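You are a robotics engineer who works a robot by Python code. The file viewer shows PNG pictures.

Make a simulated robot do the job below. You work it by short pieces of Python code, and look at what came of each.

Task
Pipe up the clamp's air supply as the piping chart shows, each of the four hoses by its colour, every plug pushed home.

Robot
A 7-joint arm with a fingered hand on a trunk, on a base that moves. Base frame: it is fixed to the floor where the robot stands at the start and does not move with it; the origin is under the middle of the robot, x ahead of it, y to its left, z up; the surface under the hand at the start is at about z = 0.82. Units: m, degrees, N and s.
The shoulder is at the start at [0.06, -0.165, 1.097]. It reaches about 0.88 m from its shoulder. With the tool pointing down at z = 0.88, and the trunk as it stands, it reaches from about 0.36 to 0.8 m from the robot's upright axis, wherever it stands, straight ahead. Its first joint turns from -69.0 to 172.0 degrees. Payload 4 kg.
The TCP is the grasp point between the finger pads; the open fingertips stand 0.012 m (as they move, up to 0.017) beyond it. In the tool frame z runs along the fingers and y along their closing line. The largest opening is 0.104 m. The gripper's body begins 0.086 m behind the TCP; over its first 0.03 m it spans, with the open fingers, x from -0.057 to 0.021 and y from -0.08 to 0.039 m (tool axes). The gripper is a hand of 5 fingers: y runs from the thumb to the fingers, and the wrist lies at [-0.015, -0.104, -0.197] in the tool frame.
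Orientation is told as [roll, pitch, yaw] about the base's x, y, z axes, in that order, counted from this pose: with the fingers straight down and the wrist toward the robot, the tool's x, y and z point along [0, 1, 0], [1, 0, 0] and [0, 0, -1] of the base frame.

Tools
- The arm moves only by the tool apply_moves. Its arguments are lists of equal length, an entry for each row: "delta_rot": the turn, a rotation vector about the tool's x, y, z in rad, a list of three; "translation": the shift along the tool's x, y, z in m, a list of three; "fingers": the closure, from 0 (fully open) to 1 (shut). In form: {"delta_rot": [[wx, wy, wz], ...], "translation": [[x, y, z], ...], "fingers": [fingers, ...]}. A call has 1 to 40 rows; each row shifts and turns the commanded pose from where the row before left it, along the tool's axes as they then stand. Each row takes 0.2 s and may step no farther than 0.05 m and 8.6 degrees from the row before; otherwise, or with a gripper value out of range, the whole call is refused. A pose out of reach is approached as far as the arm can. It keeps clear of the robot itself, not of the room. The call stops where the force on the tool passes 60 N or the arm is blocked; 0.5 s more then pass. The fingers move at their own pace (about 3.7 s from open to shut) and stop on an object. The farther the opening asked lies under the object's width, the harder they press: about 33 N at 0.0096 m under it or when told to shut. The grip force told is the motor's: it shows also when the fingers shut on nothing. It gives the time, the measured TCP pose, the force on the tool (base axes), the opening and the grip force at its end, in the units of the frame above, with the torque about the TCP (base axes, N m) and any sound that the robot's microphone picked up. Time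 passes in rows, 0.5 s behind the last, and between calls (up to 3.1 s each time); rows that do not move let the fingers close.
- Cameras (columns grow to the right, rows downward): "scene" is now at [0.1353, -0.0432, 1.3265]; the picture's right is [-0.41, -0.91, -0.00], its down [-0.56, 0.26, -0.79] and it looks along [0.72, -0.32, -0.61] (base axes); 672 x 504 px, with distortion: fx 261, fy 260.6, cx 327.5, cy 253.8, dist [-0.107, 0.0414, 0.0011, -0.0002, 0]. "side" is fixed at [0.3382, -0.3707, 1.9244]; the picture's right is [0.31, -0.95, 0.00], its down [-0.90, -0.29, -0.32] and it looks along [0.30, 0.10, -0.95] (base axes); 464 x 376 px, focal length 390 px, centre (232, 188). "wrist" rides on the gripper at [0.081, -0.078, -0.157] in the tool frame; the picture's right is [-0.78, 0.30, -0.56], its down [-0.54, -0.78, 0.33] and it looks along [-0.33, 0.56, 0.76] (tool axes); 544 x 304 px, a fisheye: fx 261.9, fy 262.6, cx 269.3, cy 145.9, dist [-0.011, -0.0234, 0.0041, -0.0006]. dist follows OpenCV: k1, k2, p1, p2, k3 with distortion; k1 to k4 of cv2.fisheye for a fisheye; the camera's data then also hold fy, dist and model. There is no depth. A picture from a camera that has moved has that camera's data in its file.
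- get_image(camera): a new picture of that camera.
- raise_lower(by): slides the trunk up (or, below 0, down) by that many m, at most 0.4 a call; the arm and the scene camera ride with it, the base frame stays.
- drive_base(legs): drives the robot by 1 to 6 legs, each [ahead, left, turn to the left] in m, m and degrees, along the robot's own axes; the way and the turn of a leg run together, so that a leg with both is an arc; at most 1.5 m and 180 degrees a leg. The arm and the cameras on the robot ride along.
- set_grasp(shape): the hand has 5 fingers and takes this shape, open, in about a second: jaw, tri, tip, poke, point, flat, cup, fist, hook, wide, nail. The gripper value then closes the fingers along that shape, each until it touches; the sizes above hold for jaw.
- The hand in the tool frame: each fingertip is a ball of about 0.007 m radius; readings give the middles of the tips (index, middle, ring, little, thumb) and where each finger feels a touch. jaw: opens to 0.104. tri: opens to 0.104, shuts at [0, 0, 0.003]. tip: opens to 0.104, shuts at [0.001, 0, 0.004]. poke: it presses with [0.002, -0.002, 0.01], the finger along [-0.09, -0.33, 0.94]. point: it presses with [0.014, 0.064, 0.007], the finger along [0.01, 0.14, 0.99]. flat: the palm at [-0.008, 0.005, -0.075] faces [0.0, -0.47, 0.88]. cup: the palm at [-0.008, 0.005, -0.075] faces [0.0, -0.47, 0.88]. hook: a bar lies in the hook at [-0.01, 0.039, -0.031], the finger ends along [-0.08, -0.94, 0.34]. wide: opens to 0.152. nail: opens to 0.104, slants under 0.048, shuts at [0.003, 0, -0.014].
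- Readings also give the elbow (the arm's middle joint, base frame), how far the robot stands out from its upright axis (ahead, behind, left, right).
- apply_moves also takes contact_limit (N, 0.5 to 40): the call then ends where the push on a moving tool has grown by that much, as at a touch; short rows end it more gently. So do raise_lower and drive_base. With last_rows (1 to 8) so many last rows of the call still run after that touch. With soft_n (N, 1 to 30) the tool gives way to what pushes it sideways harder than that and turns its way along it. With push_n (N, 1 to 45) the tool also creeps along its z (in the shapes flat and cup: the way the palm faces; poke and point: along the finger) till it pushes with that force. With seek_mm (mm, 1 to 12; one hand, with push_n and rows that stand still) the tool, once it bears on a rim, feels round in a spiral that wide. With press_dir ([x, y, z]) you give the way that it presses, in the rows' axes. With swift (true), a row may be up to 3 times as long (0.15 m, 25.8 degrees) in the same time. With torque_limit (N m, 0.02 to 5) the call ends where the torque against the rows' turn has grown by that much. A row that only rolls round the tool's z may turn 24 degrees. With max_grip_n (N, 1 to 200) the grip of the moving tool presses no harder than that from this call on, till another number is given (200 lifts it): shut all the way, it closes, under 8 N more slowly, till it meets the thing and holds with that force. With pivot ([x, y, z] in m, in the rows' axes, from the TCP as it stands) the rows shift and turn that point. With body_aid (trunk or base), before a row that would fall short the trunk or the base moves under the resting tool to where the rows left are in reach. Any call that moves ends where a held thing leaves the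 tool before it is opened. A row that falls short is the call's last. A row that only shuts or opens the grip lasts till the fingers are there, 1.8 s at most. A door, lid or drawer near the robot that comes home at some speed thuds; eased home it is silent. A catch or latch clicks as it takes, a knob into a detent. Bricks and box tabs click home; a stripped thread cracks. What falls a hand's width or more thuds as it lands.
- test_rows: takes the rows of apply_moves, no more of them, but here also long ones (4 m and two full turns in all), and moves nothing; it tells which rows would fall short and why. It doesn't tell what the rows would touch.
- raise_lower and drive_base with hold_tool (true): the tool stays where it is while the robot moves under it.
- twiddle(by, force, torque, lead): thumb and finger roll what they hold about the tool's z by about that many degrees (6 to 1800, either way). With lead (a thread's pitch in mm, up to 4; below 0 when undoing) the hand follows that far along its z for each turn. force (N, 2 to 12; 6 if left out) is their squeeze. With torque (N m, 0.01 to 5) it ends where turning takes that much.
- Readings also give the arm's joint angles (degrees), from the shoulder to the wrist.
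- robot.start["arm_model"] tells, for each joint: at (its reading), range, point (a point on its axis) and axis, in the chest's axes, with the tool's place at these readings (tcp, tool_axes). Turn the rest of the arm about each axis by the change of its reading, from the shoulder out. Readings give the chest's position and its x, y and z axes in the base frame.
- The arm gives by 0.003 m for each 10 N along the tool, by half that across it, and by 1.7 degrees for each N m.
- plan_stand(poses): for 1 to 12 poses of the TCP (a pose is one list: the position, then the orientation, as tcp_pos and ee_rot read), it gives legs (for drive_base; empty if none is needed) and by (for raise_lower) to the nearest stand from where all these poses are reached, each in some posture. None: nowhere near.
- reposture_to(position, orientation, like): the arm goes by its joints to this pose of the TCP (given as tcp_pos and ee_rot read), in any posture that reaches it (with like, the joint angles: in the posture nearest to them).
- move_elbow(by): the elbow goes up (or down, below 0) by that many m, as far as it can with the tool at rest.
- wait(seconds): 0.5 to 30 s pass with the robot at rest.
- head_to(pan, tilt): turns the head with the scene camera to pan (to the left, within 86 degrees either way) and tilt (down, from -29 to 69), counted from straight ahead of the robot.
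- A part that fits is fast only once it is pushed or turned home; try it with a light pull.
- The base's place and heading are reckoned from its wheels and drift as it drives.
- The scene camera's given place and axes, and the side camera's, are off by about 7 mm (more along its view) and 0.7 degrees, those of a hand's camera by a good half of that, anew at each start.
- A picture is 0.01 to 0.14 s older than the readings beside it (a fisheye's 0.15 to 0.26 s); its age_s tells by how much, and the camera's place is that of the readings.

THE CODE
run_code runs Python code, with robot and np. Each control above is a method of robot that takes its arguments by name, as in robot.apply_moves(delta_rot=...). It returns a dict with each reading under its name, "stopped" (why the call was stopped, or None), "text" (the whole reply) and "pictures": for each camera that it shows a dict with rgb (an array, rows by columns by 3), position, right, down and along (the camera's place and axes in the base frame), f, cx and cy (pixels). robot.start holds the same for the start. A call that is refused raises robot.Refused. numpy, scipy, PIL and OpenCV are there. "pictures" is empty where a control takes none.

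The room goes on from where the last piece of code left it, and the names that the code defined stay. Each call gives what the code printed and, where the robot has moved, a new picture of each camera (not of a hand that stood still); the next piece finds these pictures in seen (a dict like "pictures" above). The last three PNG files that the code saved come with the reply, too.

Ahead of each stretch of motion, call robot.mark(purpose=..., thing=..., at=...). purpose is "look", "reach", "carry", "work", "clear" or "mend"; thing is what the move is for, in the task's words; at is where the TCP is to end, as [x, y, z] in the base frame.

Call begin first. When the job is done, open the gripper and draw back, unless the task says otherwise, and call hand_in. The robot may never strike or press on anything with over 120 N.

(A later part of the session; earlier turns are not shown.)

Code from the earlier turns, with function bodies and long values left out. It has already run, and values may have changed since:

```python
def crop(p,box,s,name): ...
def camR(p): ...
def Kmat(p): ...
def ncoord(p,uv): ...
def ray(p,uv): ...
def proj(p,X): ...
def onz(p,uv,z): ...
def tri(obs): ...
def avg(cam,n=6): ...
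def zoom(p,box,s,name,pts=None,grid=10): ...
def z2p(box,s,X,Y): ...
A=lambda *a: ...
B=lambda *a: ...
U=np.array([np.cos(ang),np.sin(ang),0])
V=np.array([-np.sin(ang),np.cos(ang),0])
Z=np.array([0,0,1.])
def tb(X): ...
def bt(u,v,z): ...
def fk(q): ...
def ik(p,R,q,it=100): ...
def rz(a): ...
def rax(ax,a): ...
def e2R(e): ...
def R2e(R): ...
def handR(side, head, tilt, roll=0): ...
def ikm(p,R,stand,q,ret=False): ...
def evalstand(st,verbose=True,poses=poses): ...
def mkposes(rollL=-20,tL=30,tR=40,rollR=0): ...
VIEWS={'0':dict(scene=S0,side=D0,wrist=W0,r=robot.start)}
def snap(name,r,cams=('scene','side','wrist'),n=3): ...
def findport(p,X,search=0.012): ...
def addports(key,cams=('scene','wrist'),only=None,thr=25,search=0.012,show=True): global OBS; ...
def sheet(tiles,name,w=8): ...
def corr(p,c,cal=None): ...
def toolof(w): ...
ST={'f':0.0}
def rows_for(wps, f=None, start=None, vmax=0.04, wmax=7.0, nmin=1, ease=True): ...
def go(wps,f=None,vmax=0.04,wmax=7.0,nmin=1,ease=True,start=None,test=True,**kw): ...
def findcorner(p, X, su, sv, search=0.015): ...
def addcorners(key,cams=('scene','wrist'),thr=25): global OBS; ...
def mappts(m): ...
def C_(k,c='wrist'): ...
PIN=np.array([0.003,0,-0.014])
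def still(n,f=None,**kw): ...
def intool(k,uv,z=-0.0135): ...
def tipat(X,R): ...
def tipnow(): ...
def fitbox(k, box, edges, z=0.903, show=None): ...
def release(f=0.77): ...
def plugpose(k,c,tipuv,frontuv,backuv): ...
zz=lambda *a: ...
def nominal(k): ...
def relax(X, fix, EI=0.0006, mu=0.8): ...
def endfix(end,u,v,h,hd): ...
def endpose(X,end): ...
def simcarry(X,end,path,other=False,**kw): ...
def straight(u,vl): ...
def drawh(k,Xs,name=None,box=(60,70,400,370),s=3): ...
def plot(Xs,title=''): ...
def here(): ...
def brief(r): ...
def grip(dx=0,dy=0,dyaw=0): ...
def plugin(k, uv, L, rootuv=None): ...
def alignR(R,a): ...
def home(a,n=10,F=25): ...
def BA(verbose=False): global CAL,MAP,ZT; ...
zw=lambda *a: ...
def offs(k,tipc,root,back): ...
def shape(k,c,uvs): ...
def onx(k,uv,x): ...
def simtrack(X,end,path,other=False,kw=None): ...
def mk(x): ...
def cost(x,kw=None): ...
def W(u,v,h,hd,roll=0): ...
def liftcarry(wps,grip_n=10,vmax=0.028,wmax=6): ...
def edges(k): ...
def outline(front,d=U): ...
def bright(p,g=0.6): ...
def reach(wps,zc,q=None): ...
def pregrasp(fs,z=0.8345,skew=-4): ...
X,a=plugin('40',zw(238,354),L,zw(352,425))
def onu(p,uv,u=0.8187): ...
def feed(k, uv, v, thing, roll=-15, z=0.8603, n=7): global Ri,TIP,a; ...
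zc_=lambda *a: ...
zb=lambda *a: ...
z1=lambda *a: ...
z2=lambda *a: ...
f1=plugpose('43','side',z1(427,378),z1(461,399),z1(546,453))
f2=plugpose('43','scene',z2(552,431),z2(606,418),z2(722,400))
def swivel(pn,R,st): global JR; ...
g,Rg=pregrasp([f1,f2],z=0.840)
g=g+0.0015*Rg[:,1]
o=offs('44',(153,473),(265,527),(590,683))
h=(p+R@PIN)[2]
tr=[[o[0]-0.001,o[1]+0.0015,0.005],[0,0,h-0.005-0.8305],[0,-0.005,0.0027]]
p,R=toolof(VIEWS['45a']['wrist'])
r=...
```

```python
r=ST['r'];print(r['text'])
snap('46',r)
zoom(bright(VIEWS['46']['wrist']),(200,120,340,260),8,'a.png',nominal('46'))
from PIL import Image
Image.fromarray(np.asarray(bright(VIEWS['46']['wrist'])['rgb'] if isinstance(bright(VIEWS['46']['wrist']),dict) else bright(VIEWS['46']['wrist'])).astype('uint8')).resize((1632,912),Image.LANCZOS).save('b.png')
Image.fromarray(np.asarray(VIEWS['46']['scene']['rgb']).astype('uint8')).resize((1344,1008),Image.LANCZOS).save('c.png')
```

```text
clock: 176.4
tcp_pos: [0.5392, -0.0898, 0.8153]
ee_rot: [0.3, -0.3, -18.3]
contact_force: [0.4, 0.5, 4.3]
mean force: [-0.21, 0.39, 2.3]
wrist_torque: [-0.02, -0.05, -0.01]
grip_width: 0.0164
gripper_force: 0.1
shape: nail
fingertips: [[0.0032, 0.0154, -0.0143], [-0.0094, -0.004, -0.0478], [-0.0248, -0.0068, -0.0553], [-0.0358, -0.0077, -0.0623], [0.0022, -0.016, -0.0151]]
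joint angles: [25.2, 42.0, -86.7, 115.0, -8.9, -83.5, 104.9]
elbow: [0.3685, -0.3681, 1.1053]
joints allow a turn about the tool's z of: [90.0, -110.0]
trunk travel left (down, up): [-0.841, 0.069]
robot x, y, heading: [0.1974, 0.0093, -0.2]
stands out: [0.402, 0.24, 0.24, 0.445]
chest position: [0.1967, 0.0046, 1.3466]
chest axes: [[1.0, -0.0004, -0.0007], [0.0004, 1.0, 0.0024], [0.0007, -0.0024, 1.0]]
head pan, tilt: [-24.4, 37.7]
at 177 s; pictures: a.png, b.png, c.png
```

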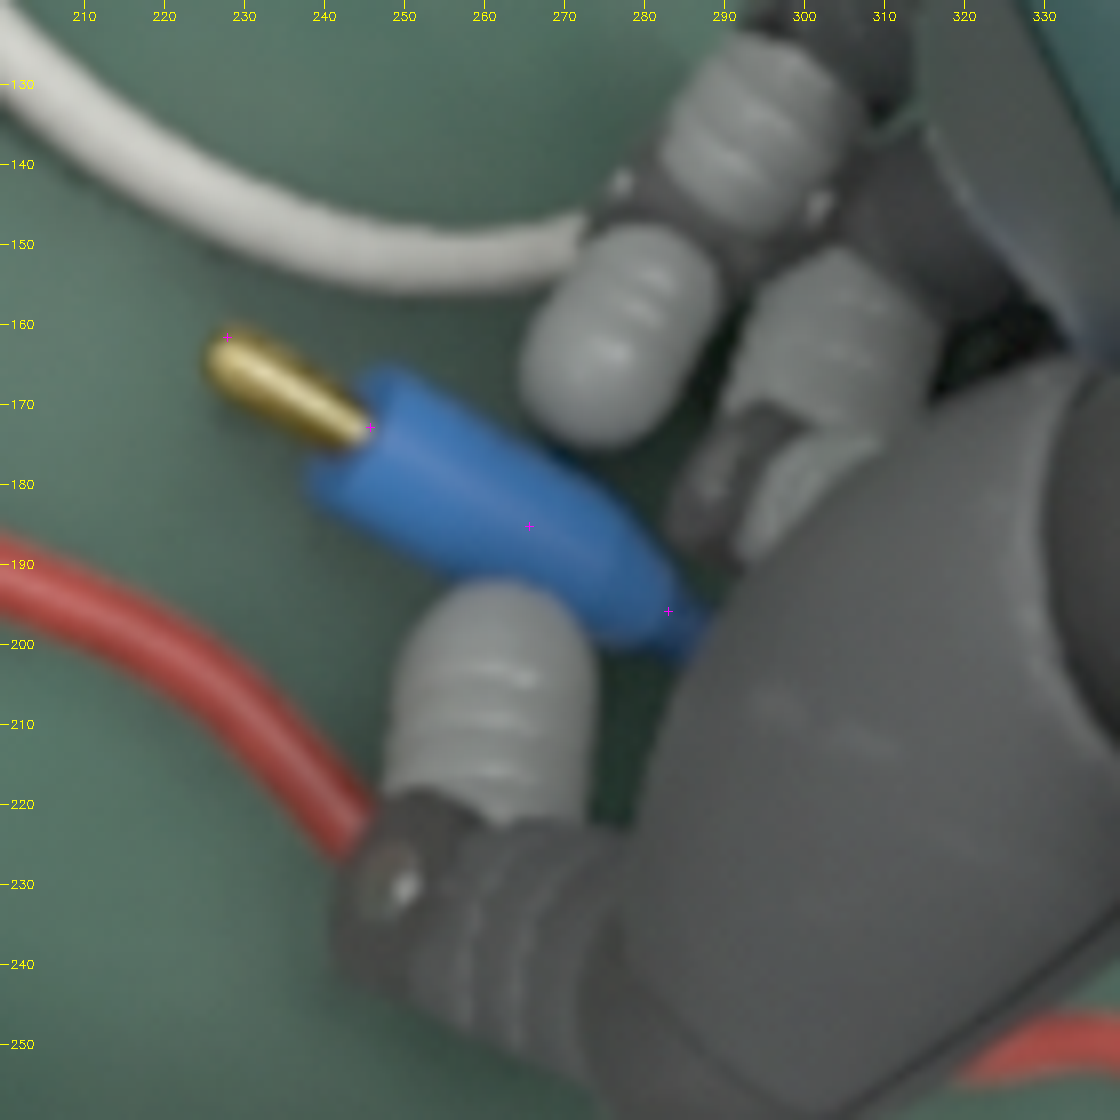

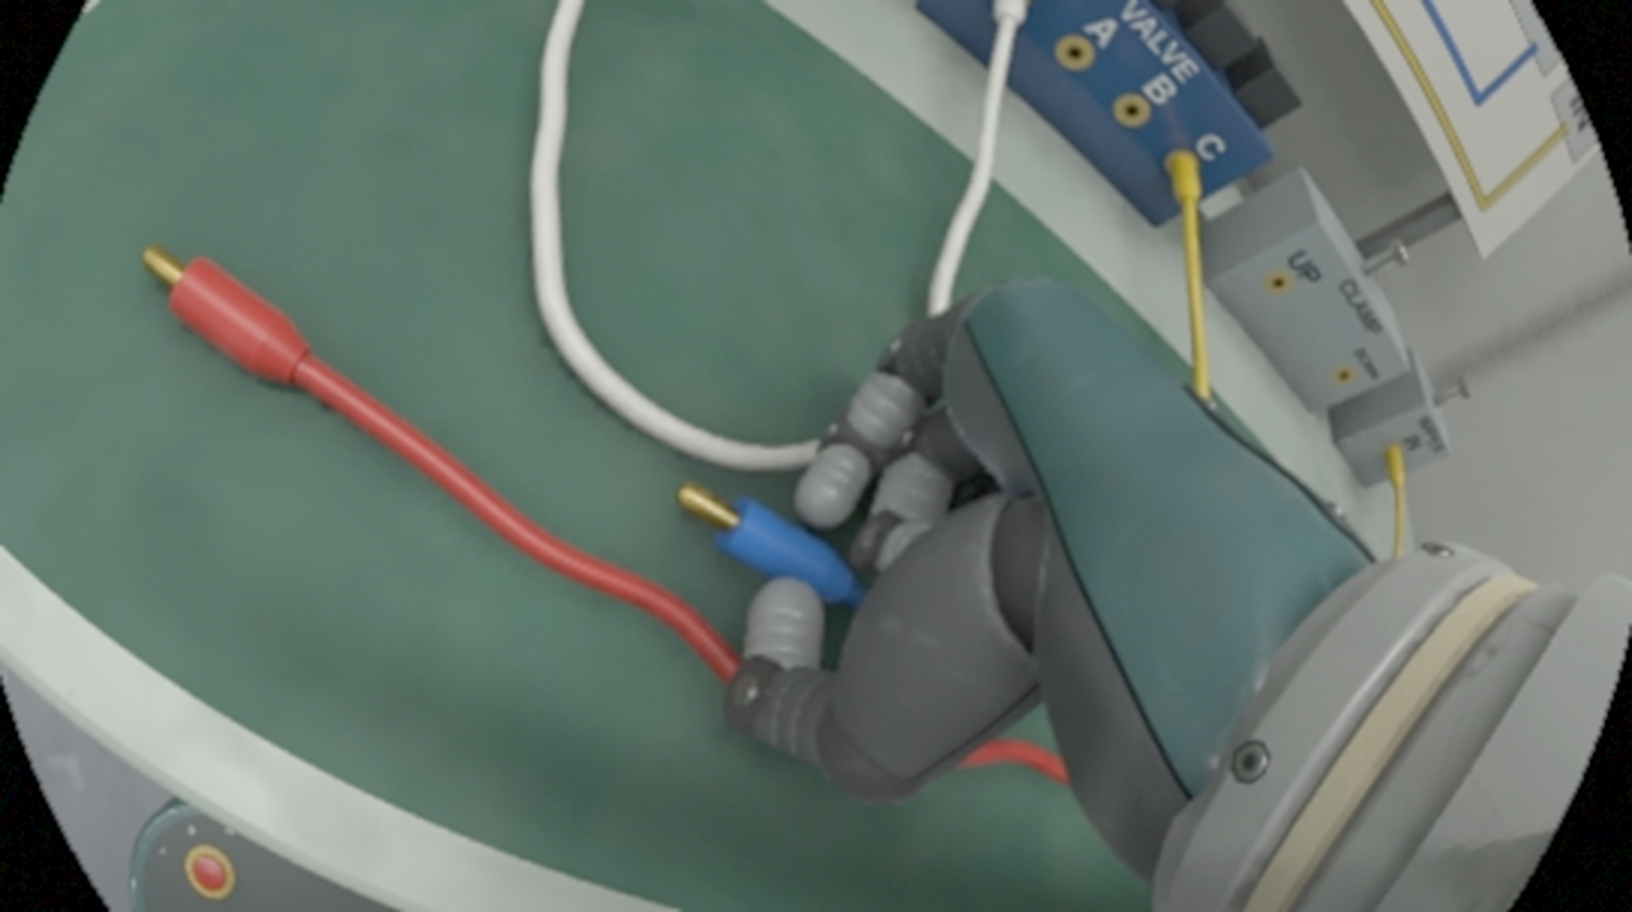

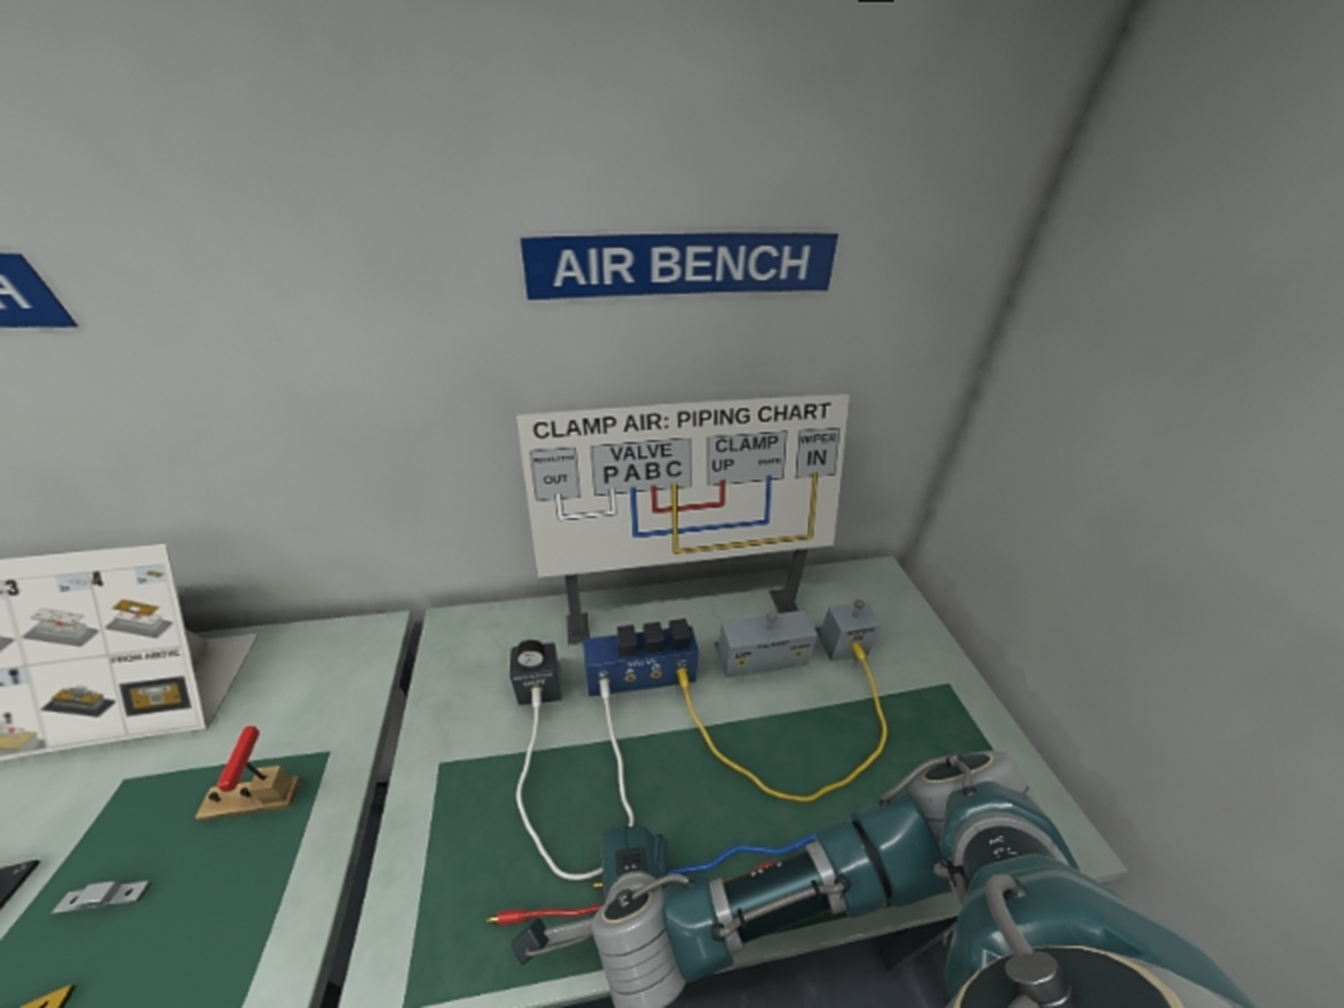

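```python
p,R=here()
robot.mark(purpose='reach',thing='blue hose, left plug',at=(p-np.array([0,0,0.0015])).tolist())
r=robot.apply_moves(delta_rot=[[0,0,0]]*3,translation=[[0,0.001,0],[0,0,0],[0,0,0]],fingers=[0.875]*3,push_n=4,max_grip_n=5);ST['f']=0.875;brief(r)
r=still(3,f=1.0,push_n=3,max_grip_n=5);print(r['text'])
snap('47',r,cams=('wrist',))
zoom(bright(VIEWS['47']['wrist']),(200,120,340,260),8,'a.png',nominal('47'))
```

```text
clock: 177.7; ee_rot: [0.3, -0.3, -18.3]; contact_force: [-0.5, 0.5, 3.6]; mean force: [0.86, -0.51, 3.32]; wrist_torque: [0.0, -0.12, -0.04]; grip_width: 0.0131; gripper_force: 0.0; fingertips: [[0.003, 0.014, -0.014], [-0.0084, -0.004, -0.0488], [-0.0245, -0.0073, -0.056], [-0.0361, -0.0079, -0.0624], [0.0031, -0.0145, -0.0147]]; joint angles: [25.1, 42.1, -86.7, 115.0, -9.1, -83.6, 105.0]; joints allow a turn about the tool's z of: [90.0, -110.0]; chest position: [0.1971, 0.0047, 1.3465]
  pinch uvz [0.5446 0.0536 0.8289] elbow uvz [ 0.45  -0.262  1.105]
clock: 179.1; ee_rot: [0.2, -0.3, -18.3]; contact_force: [0.9, -0.9, 2.8]; mean force: [1.1, -0.76, 2.4]; wrist_torque: [-0.03, -0.09, -0.03]; grip_width: 0.0106; gripper_force: 5.0; fingertips: [[0.0031, 0.0124, -0.014], [-0.0081, -0.0041, -0.0551], [-0.0249, -0.0074, -0.0634], [-0.0358, -0.0068, -0.068], [0.0021, -0.0121, -0.0162]]; touch: [[0.0033, 0.006, -0.0136], -, -, -, [0.0022, -0.0067, -0.0158]]; joint angles: [25.2, 42.1, -86.6, 115.0, -8.9, -83.6, 104.8]; joints allow a turn about the tool's z of: [90.0, -110.0]; chest position: [0.1987, 0.0063, 1.3462]
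  pinch uvz [0.5459 0.0546 0.8287] elbow uvz [ 0.45  -0.262  1.105]
clock: 179.1
tcp_pos: [0.5409, -0.0897, 0.8149]
ee_rot: [0.2, -0.3, -18.3]
contact_force: [0.9, -0.9, 2.8]
mean force: [1.1, -0.76, 2.4]
wrist_torque: [-0.03, -0.09, -0.03]
grip_width: 0.0106
gripper_force: 5.0
shape: nail
fingertips: [[0.0031, 0.0124, -0.014], [-0.0081, -0.0041, -0.0551], [-0.0249, -0.0074, -0.0634], [-0.0358, -0.0068, -0.068], [0.0021, -0.0121, -0.0162]]
touch: [[0.0033, 0.006, -0.0136], -, -, -, [0.0022, -0.0067, -0.0158]]
joint angles: [25.2, 42.1, -86.6, 115.0, -8.9, -83.6, 104.8]
elbow: [0.3685, -0.3681, 1.1053]
joints allow a turn about the tool's z of: [90.0, -110.0]
trunk travel left (down, up): [-0.841, 0.069]
robot x, y, heading: [0.1974, 0.0094, -0.2]
stands out: [0.401, 0.24, 0.24, 0.446]
chest position: [0.1987, 0.0063, 1.3462]
chest axes: [[1.0, -0.0002, -0.0014], [0.0002, 1.0, 0.0024], [0.0014, -0.0024, 1.0]]
head pan, tilt: [-24.4, 37.7]
at 179 s; pictures: scene, wrist, side, a.png
```

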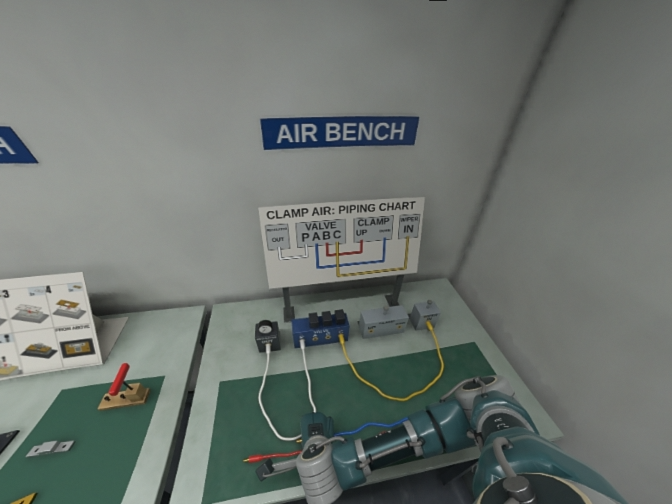

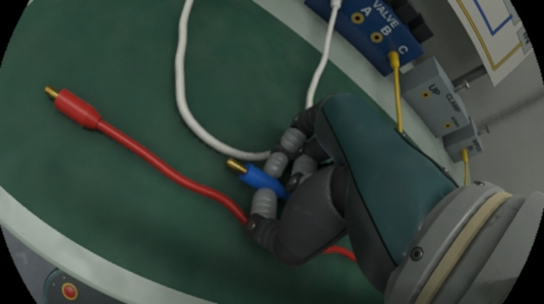

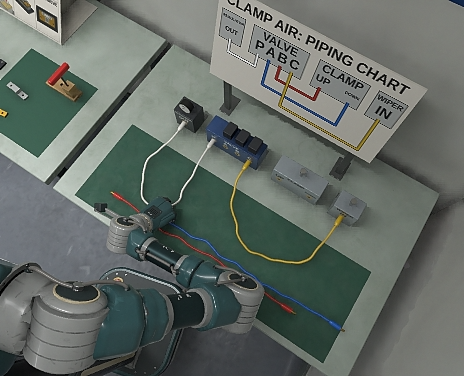

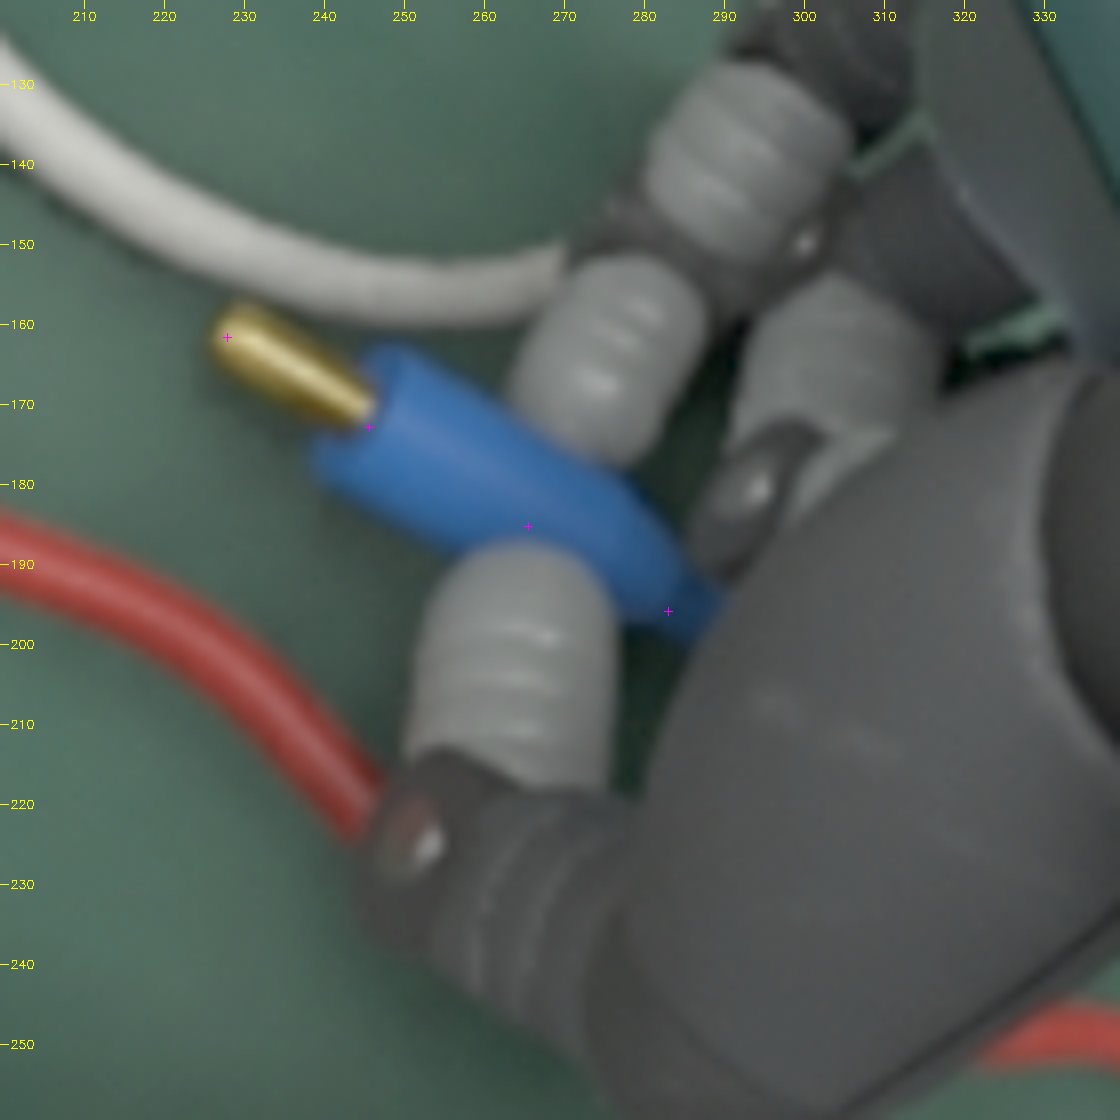

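```python
import cv2
def tile(k,box=(215,140,305,230),s=6):
    im=bright(VIEWS[k]['wrist']);im=im['rgb'] if isinstance(im,dict) else im
    im=np.asarray(im).astype('uint8')[box[1]:box[3],box[0]:box[2]]
    t=cv2.resize(im,None,fx=s,fy=s,interpolation=cv2.INTER_CUBIC);cv2.putText(t,k,(5,20),0,0.7,(255,255,0),2)
    for x in range(0,t.shape[1],60):
        for y in range(0,t.shape[0],60):cv2.circle(t,(x,y),1,(255,0,255),-1)
    return t
sheet([tile(k) for k in ('21','27','39','47','28','40')],'a.png',3)
```

```text
at 179 s; pictures: a.png
```

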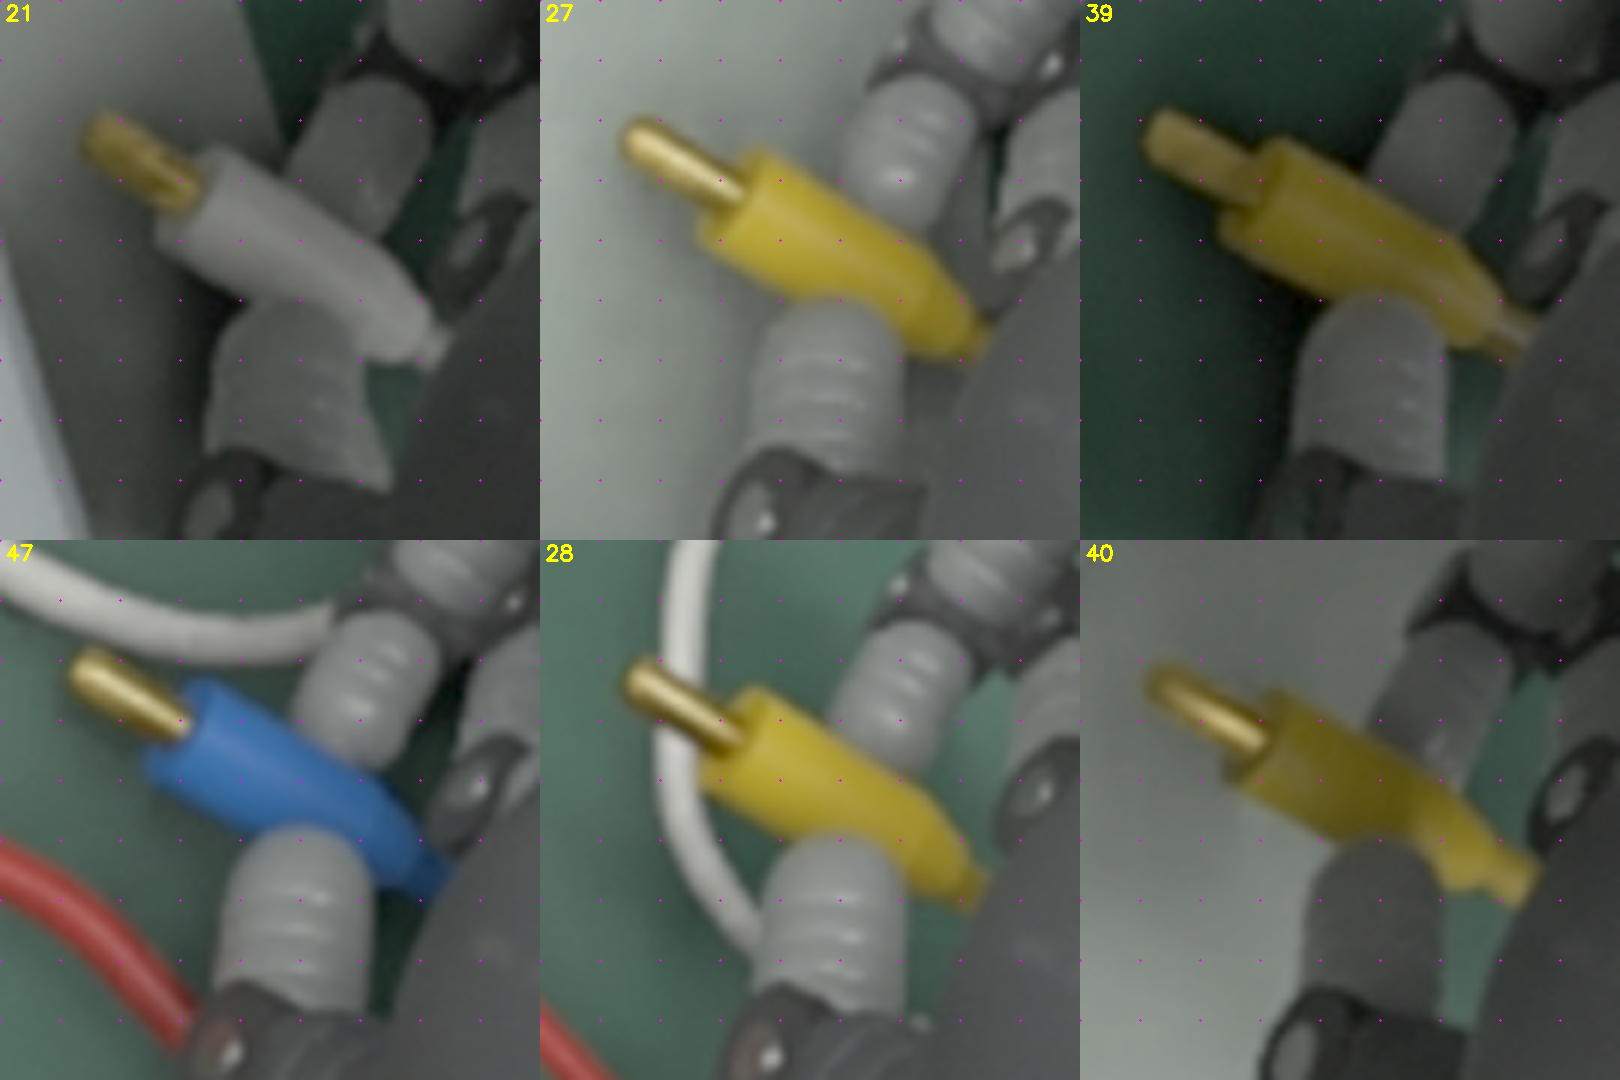

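```python
t0=intool('47',zw(243,333),-0.0136);L=t0[0]-0.003;print(t0,L)
TIP=np.array([0.036,-0.004,-0.0136]);Ri=handR(1,-4,0,-15)
end=tipat(bt(0.80,0.003,0.8603),Ri)
robot.mark(purpose='carry',thing='blue hose, left plug to valve A',at=(end[0]-Ri@PIN).tolist())
r=liftcarry([W(.545,.055,.05,90),W(.66,.03,.10,50),W(.745,.005,.085,5,-8),end],9)
snap('48',r)
zoom(bright(VIEWS['48']['wrist']),(200,120,340,260),8,'a.png')
zoom(bright(VIEWS['48']['wrist']),(60,20,380,304),4,'b.png')
```

```text
[ 0.034  -0.0006 -0.0136] 0.030965832013318696
20 rows
clock: 183.8; ee_rot: [-0.6, 15.1, -108.8]; contact_force: [1.4, 0.4, -0.6]; wrist_torque: [0.0, -0.03, 0.0]; grip_width: 0.0087; gripper_force: 8.7; fingertips: [[0.0026, 0.0109, -0.0144], [-0.008, -0.0018, -0.0587], [-0.0252, -0.0055, -0.0646], [-0.0368, -0.0065, -0.0711], [0.0025, -0.012, -0.0158]]; touch: [[0.0021, 0.0062, -0.0133], -, -, -, [0.0026, -0.006, -0.014]]; joint angles: [35.3, 22.4, -42.6, 70.6, 23.2, -103.2, 134.7]; joints allow a turn about the tool's z of: [70.0, -130.0]; chest position: [0.2001, 0.0057, 1.3467]
  pinch uvz [0.767  0.0014 0.8572] elbow uvz [ 0.507 -0.149  1.091]
at 187 s; pictures: scene, wrist, side, a.png, b.png
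```

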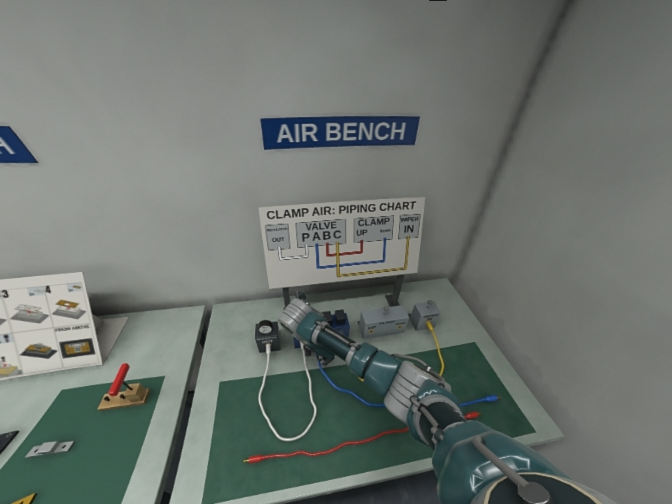

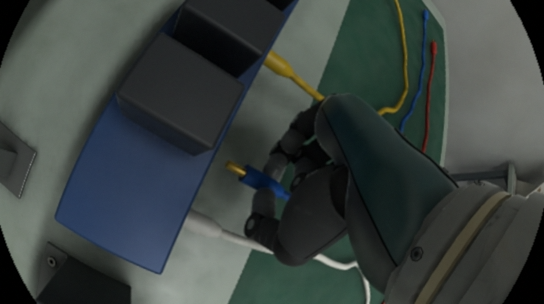

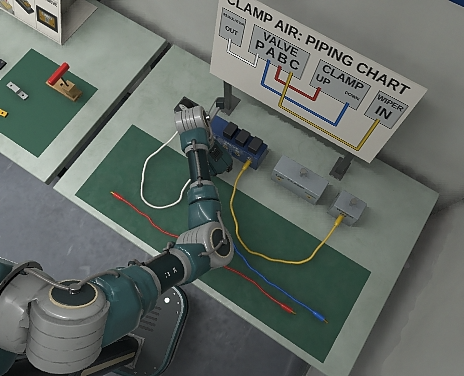

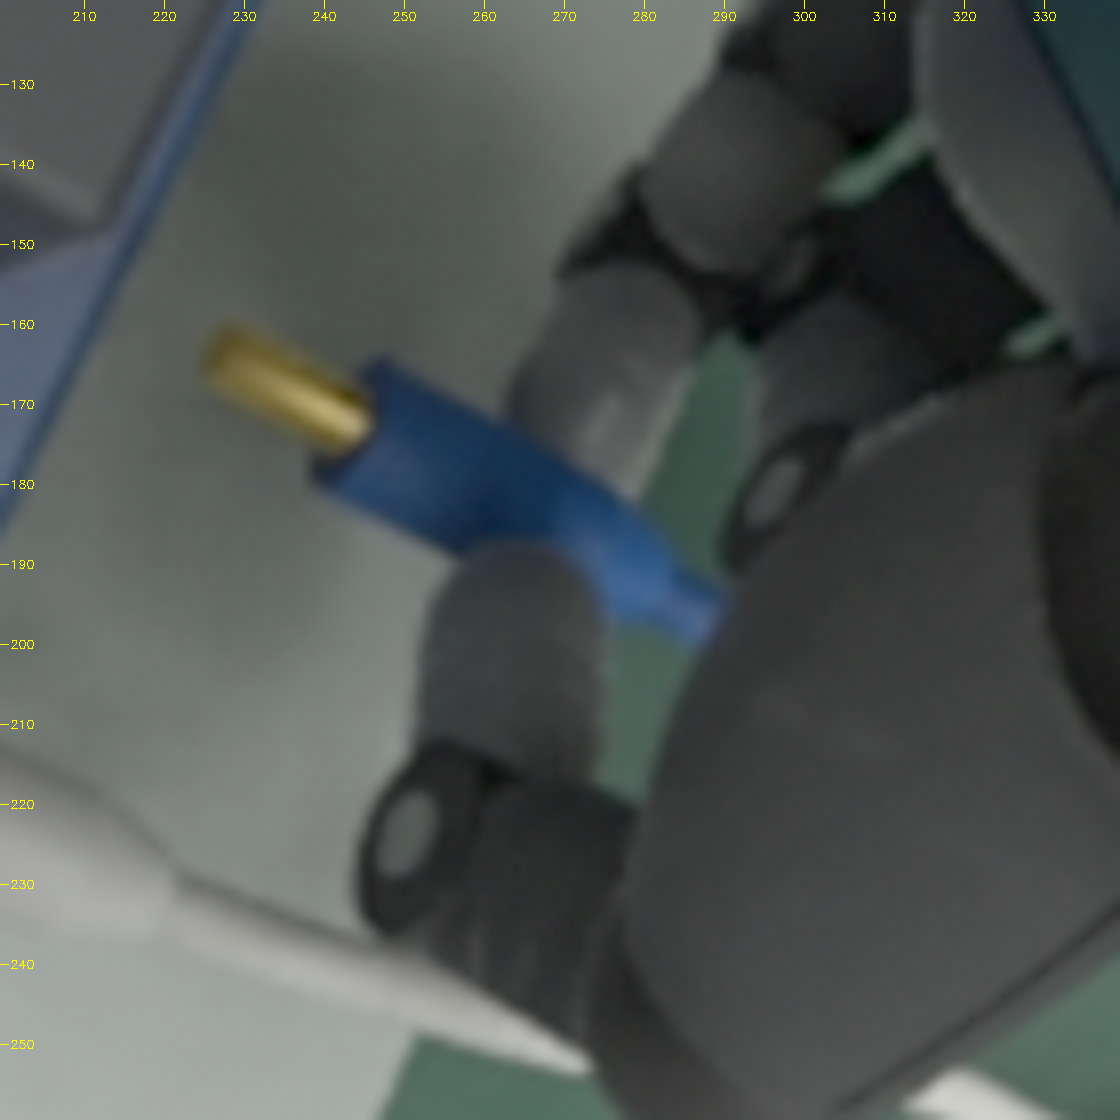

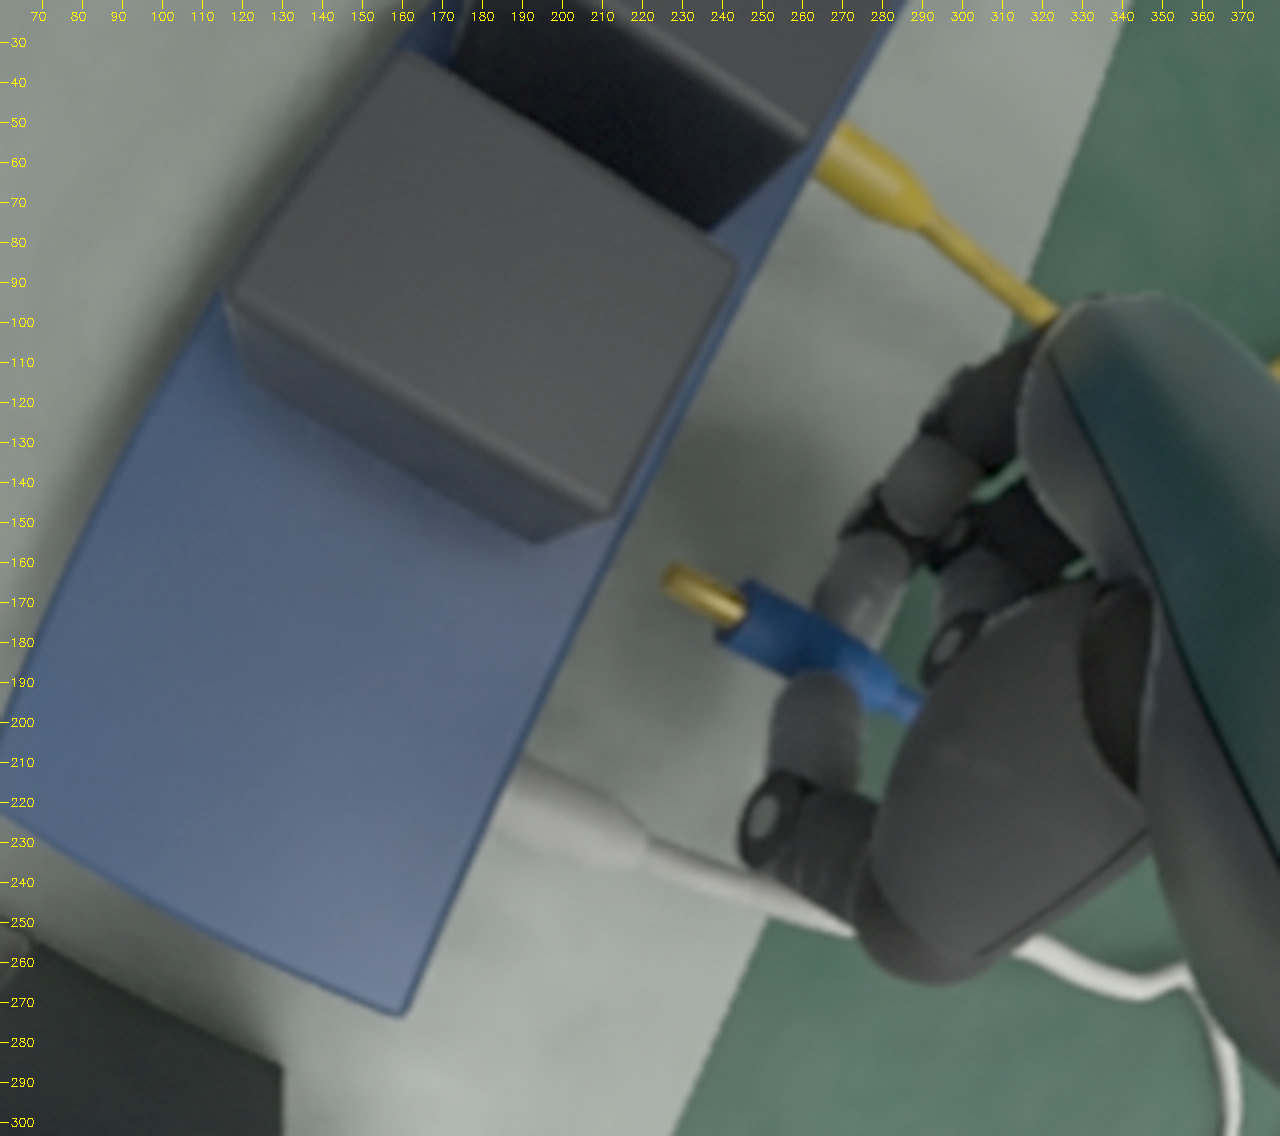

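```python
zb=lambda *a:z2p((60,20),4,*a)
k='48'
for n,uv,z in [('Pbody',(522,786),.860),('Pboot',(645,851),.860),('Cbody',(835,153),.860),('Cboot',(922,218),.860),('corner',(404,1018),.903),('solA',(535,546),.903),('solB',(712,232),.903),('edge',(640,505),.903),('edge',(810,180),.903)]:
    print(n,tb(onz(C_(k),zb(*uv),z)))
X,a_=plugin(k,zw(238,357),L,zw(352,420))
p,R=toolof(VIEWS[k]['wrist']);print(tb(p+R@X),tb(onz(C_(k),zw(238,357),.860)),tb(onz(C_(k),zw(352,420),.860)),tb(onz(C_(k),zw(665,597),.860)))
```

```text
Pbody [0.8063 0.0429 0.86  ]
Pboot [0.784  0.0443 0.86  ]
Cbody [ 0.8067 -0.0811  0.86  ]
Cboot [ 0.7855 -0.0806  0.86  ]
corner [0.818  0.0712 0.903 ]
solA [0.8264 0.0162 0.903 ]
solB [ 0.8255 -0.0286  0.903 ]
edge [0.8177 0.0062 0.903 ]
edge [ 0.8176 -0.0434  0.903 ]
tip centre [ 0.0339 -0.0034 -0.015 ] yaw -2.7 pitch(+down) -2.6 | level: [ 0.0335 -0.0027 -0.0136] [ 0.0224 -0.002  -0.0136]
[0.7972 0.0025 0.8589] [0.7975 0.0027 0.86  ] [0.7865 0.0028 0.86  ] [0.7535 0.0036 0.86  ]
at 187 s; pictures: none, as the robot has not moved
```

```python
r,t=feed('48',zw(238,357),0.0016,'blue plug into valve A',roll=-15,z=0.8598)
snap('49',r,cams=('wrist',))
zoom(bright(VIEWS['49']['wrist']),(160,60,360,280),5,'a.png')
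```

```text
tip centre [ 0.0339 -0.0034 -0.015 ] yaw -2.7 pitch(+down) -2.6 | level: [ 0.0335 -0.0027 -0.0136] 
3 rows
clock: 188.4; ee_rot: [-1.9, 15.4, -109.0]; contact_force: [-0.1, 0.1, 0.4]; wrist_torque: [-0.04, -0.01, 0.05]; grip_width: 0.0082; gripper_force: 10.4; fingertips: [[0.0026, 0.0109, -0.0144], [-0.008, -0.0018, -0.0587], [-0.0252, -0.0055, -0.0646], [-0.0368, -0.0065, -0.0711], [0.0011, -0.0128, -0.0162]]; touch: [[0.0024, 0.0066, -0.0121], -, -, -, [0.0029, -0.0061, -0.0145]]; joint angles: [38.0, 21.2, -42.2, 65.8, 23.8, -102.5, 132.0]; joints allow a turn about the tool's z of: [60.0, -120.0]; chest position: [0.2003, 0.0057, 1.3467]
  pinch uvz [0.7825 0.0014 0.8599] elbow uvz [ 0.517 -0.138  1.104]
  err mm [-0.4  0.8 -0.1] deg [ 0.06 -0.38 -0.21]
  tip [0.8165 0.0018 0.8594]
clock: 191.2; ee_rot: [-2.6, 15.4, -109.1]; contact_force: [-6.3, 1.5, 0.4]; mean force: [-4.23, 0.96, -0.07]; wrist_torque: [-0.04, -0.08, -0.04]; grip_width: 0.0082; gripper_force: 10.1; fingertips: [[0.0026, 0.0109, -0.0144], [-0.008, -0.0018, -0.0587], [-0.0252, -0.0055, -0.0646], [-0.0368, -0.0065, -0.0711], [0.0012, -0.0113, -0.0158]]; touch: [[0.0016, 0.0051, -0.0119], -, -, -, [0.0012, -0.0058, -0.014]]; joint angles: [39.3, 20.4, -42.2, 62.7, 24.0, -101.7, 130.6]; joints allow a turn about the tool's z of: [50.0, -120.0]; chest position: [0.1981, 0.0066, 1.3467]
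  pinch uvz [0.7884 0.0015 0.8591] elbow uvz [ 0.526 -0.13   1.107]
[-6.4742 -0.1591  0.4   ]
  tip [0.8221 0.0024 0.8588]
at 191 s; pictures: scene, wrist, side, a.png
```

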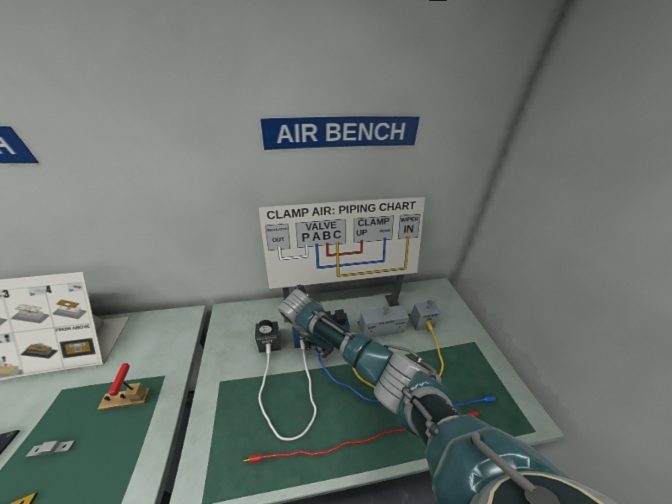

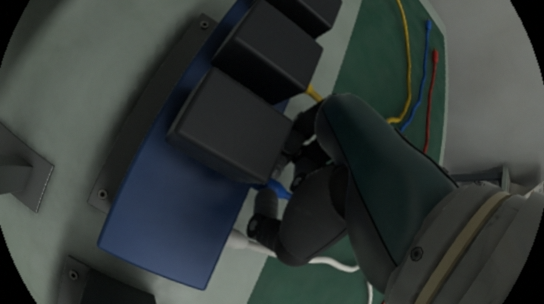

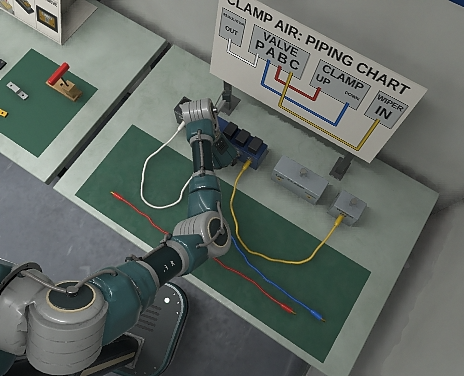

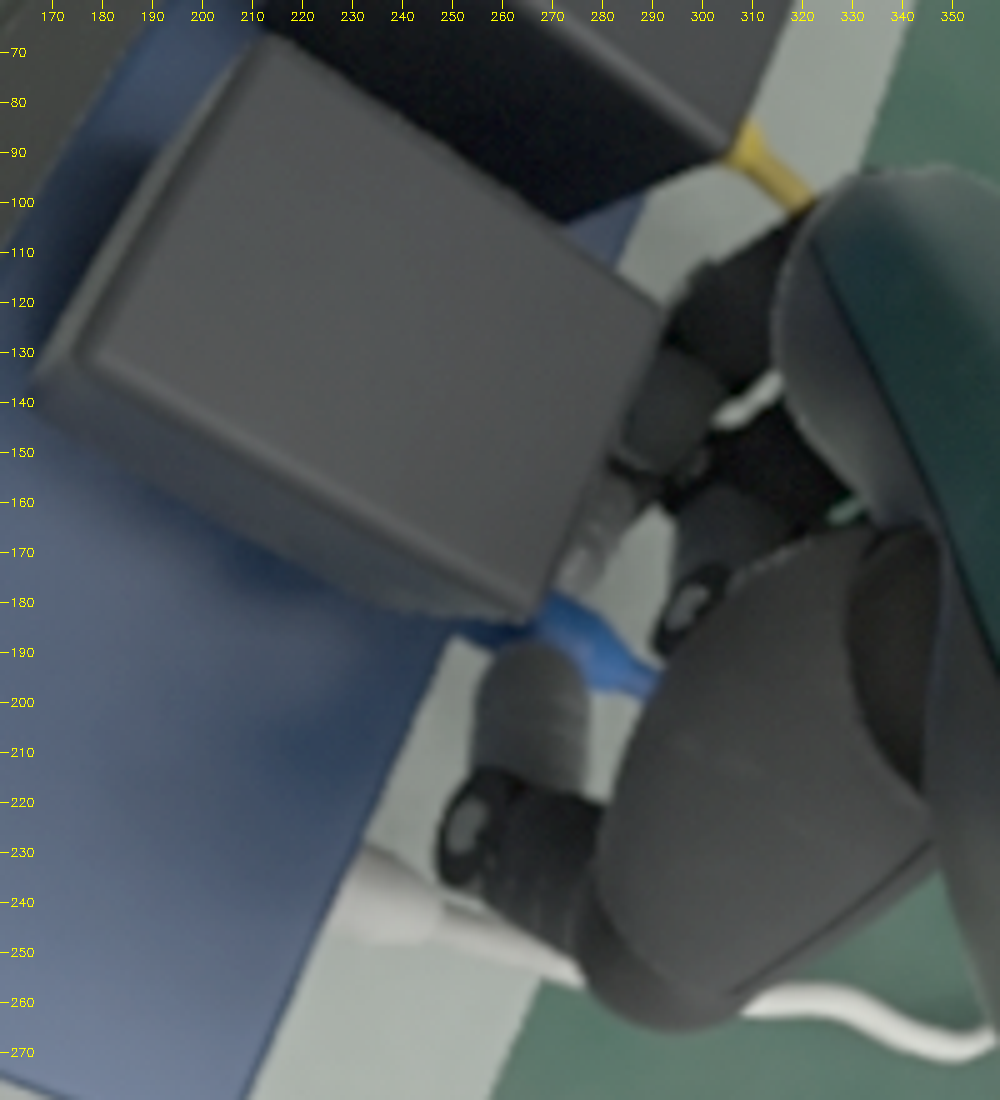

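```python
r=still(5,push_n=7,seek_mm=2.5,press_dir=a.tolist(),max_grip_n=12);t=tipnow();print(tb(r['contact_force']));print([l for l in r['text'].split('\n') if 'seek' in l or 'stop' in l or 'felt' in l],r['stopped'])
snap('50',r,cams=('wrist',))
zoom(bright(VIEWS['50']['wrist']),(160,60,360,280),5,'a.png')
```

```text
clock: 196.9; ee_rot: [-3.2, 14.8, -108.1]; contact_force: [-4.0, 1.3, 0.3]; mean force: [-3.57, 1.07, 0.05]; wrist_torque: [-0.07, -0.09, -0.01]; grip_width: 0.0072; gripper_force: 12.1; fingertips: [[0.0042, 0.0099, -0.0144], [-0.008, -0.0018, -0.0587], [-0.0252, -0.0055, -0.0646], [-0.0368, -0.0065, -0.0711], [0.0012, -0.0113, -0.0158]]; touch: [[0.0019, 0.006, -0.0117], -, -, -, [0.0014, -0.0056, -0.0137]]; joint angles: [40.3, 19.9, -42.1, 61.0, 23.7, -101.7, 128.6]; joints allow a turn about the tool's z of: [40.0, -120.0]; the tool went since the first touch: [0.0052, -0.003, 0.0019]; chest position: [0.199, 0.0065, 1.3451]; stopped in row 5: it sank and bears again, or is held from two sides; the commanded pose is now the measured one
  pinch uvz [ 0.7946 -0.0001  0.8605] elbow uvz [ 0.528 -0.13   1.111]
  tip [0.8282 0.0015 0.8599]
[-4.1994  0.2351  0.3   ]
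['stopped in row 5: it sank and bears again, or is held from two sides; the commanded pose is now the measured one'] stopped in row 5: it sank and bears again, or is held from two sides; the commanded pose is now the measured one
at 197 s; pictures: scene, wrist, side, a.png
```

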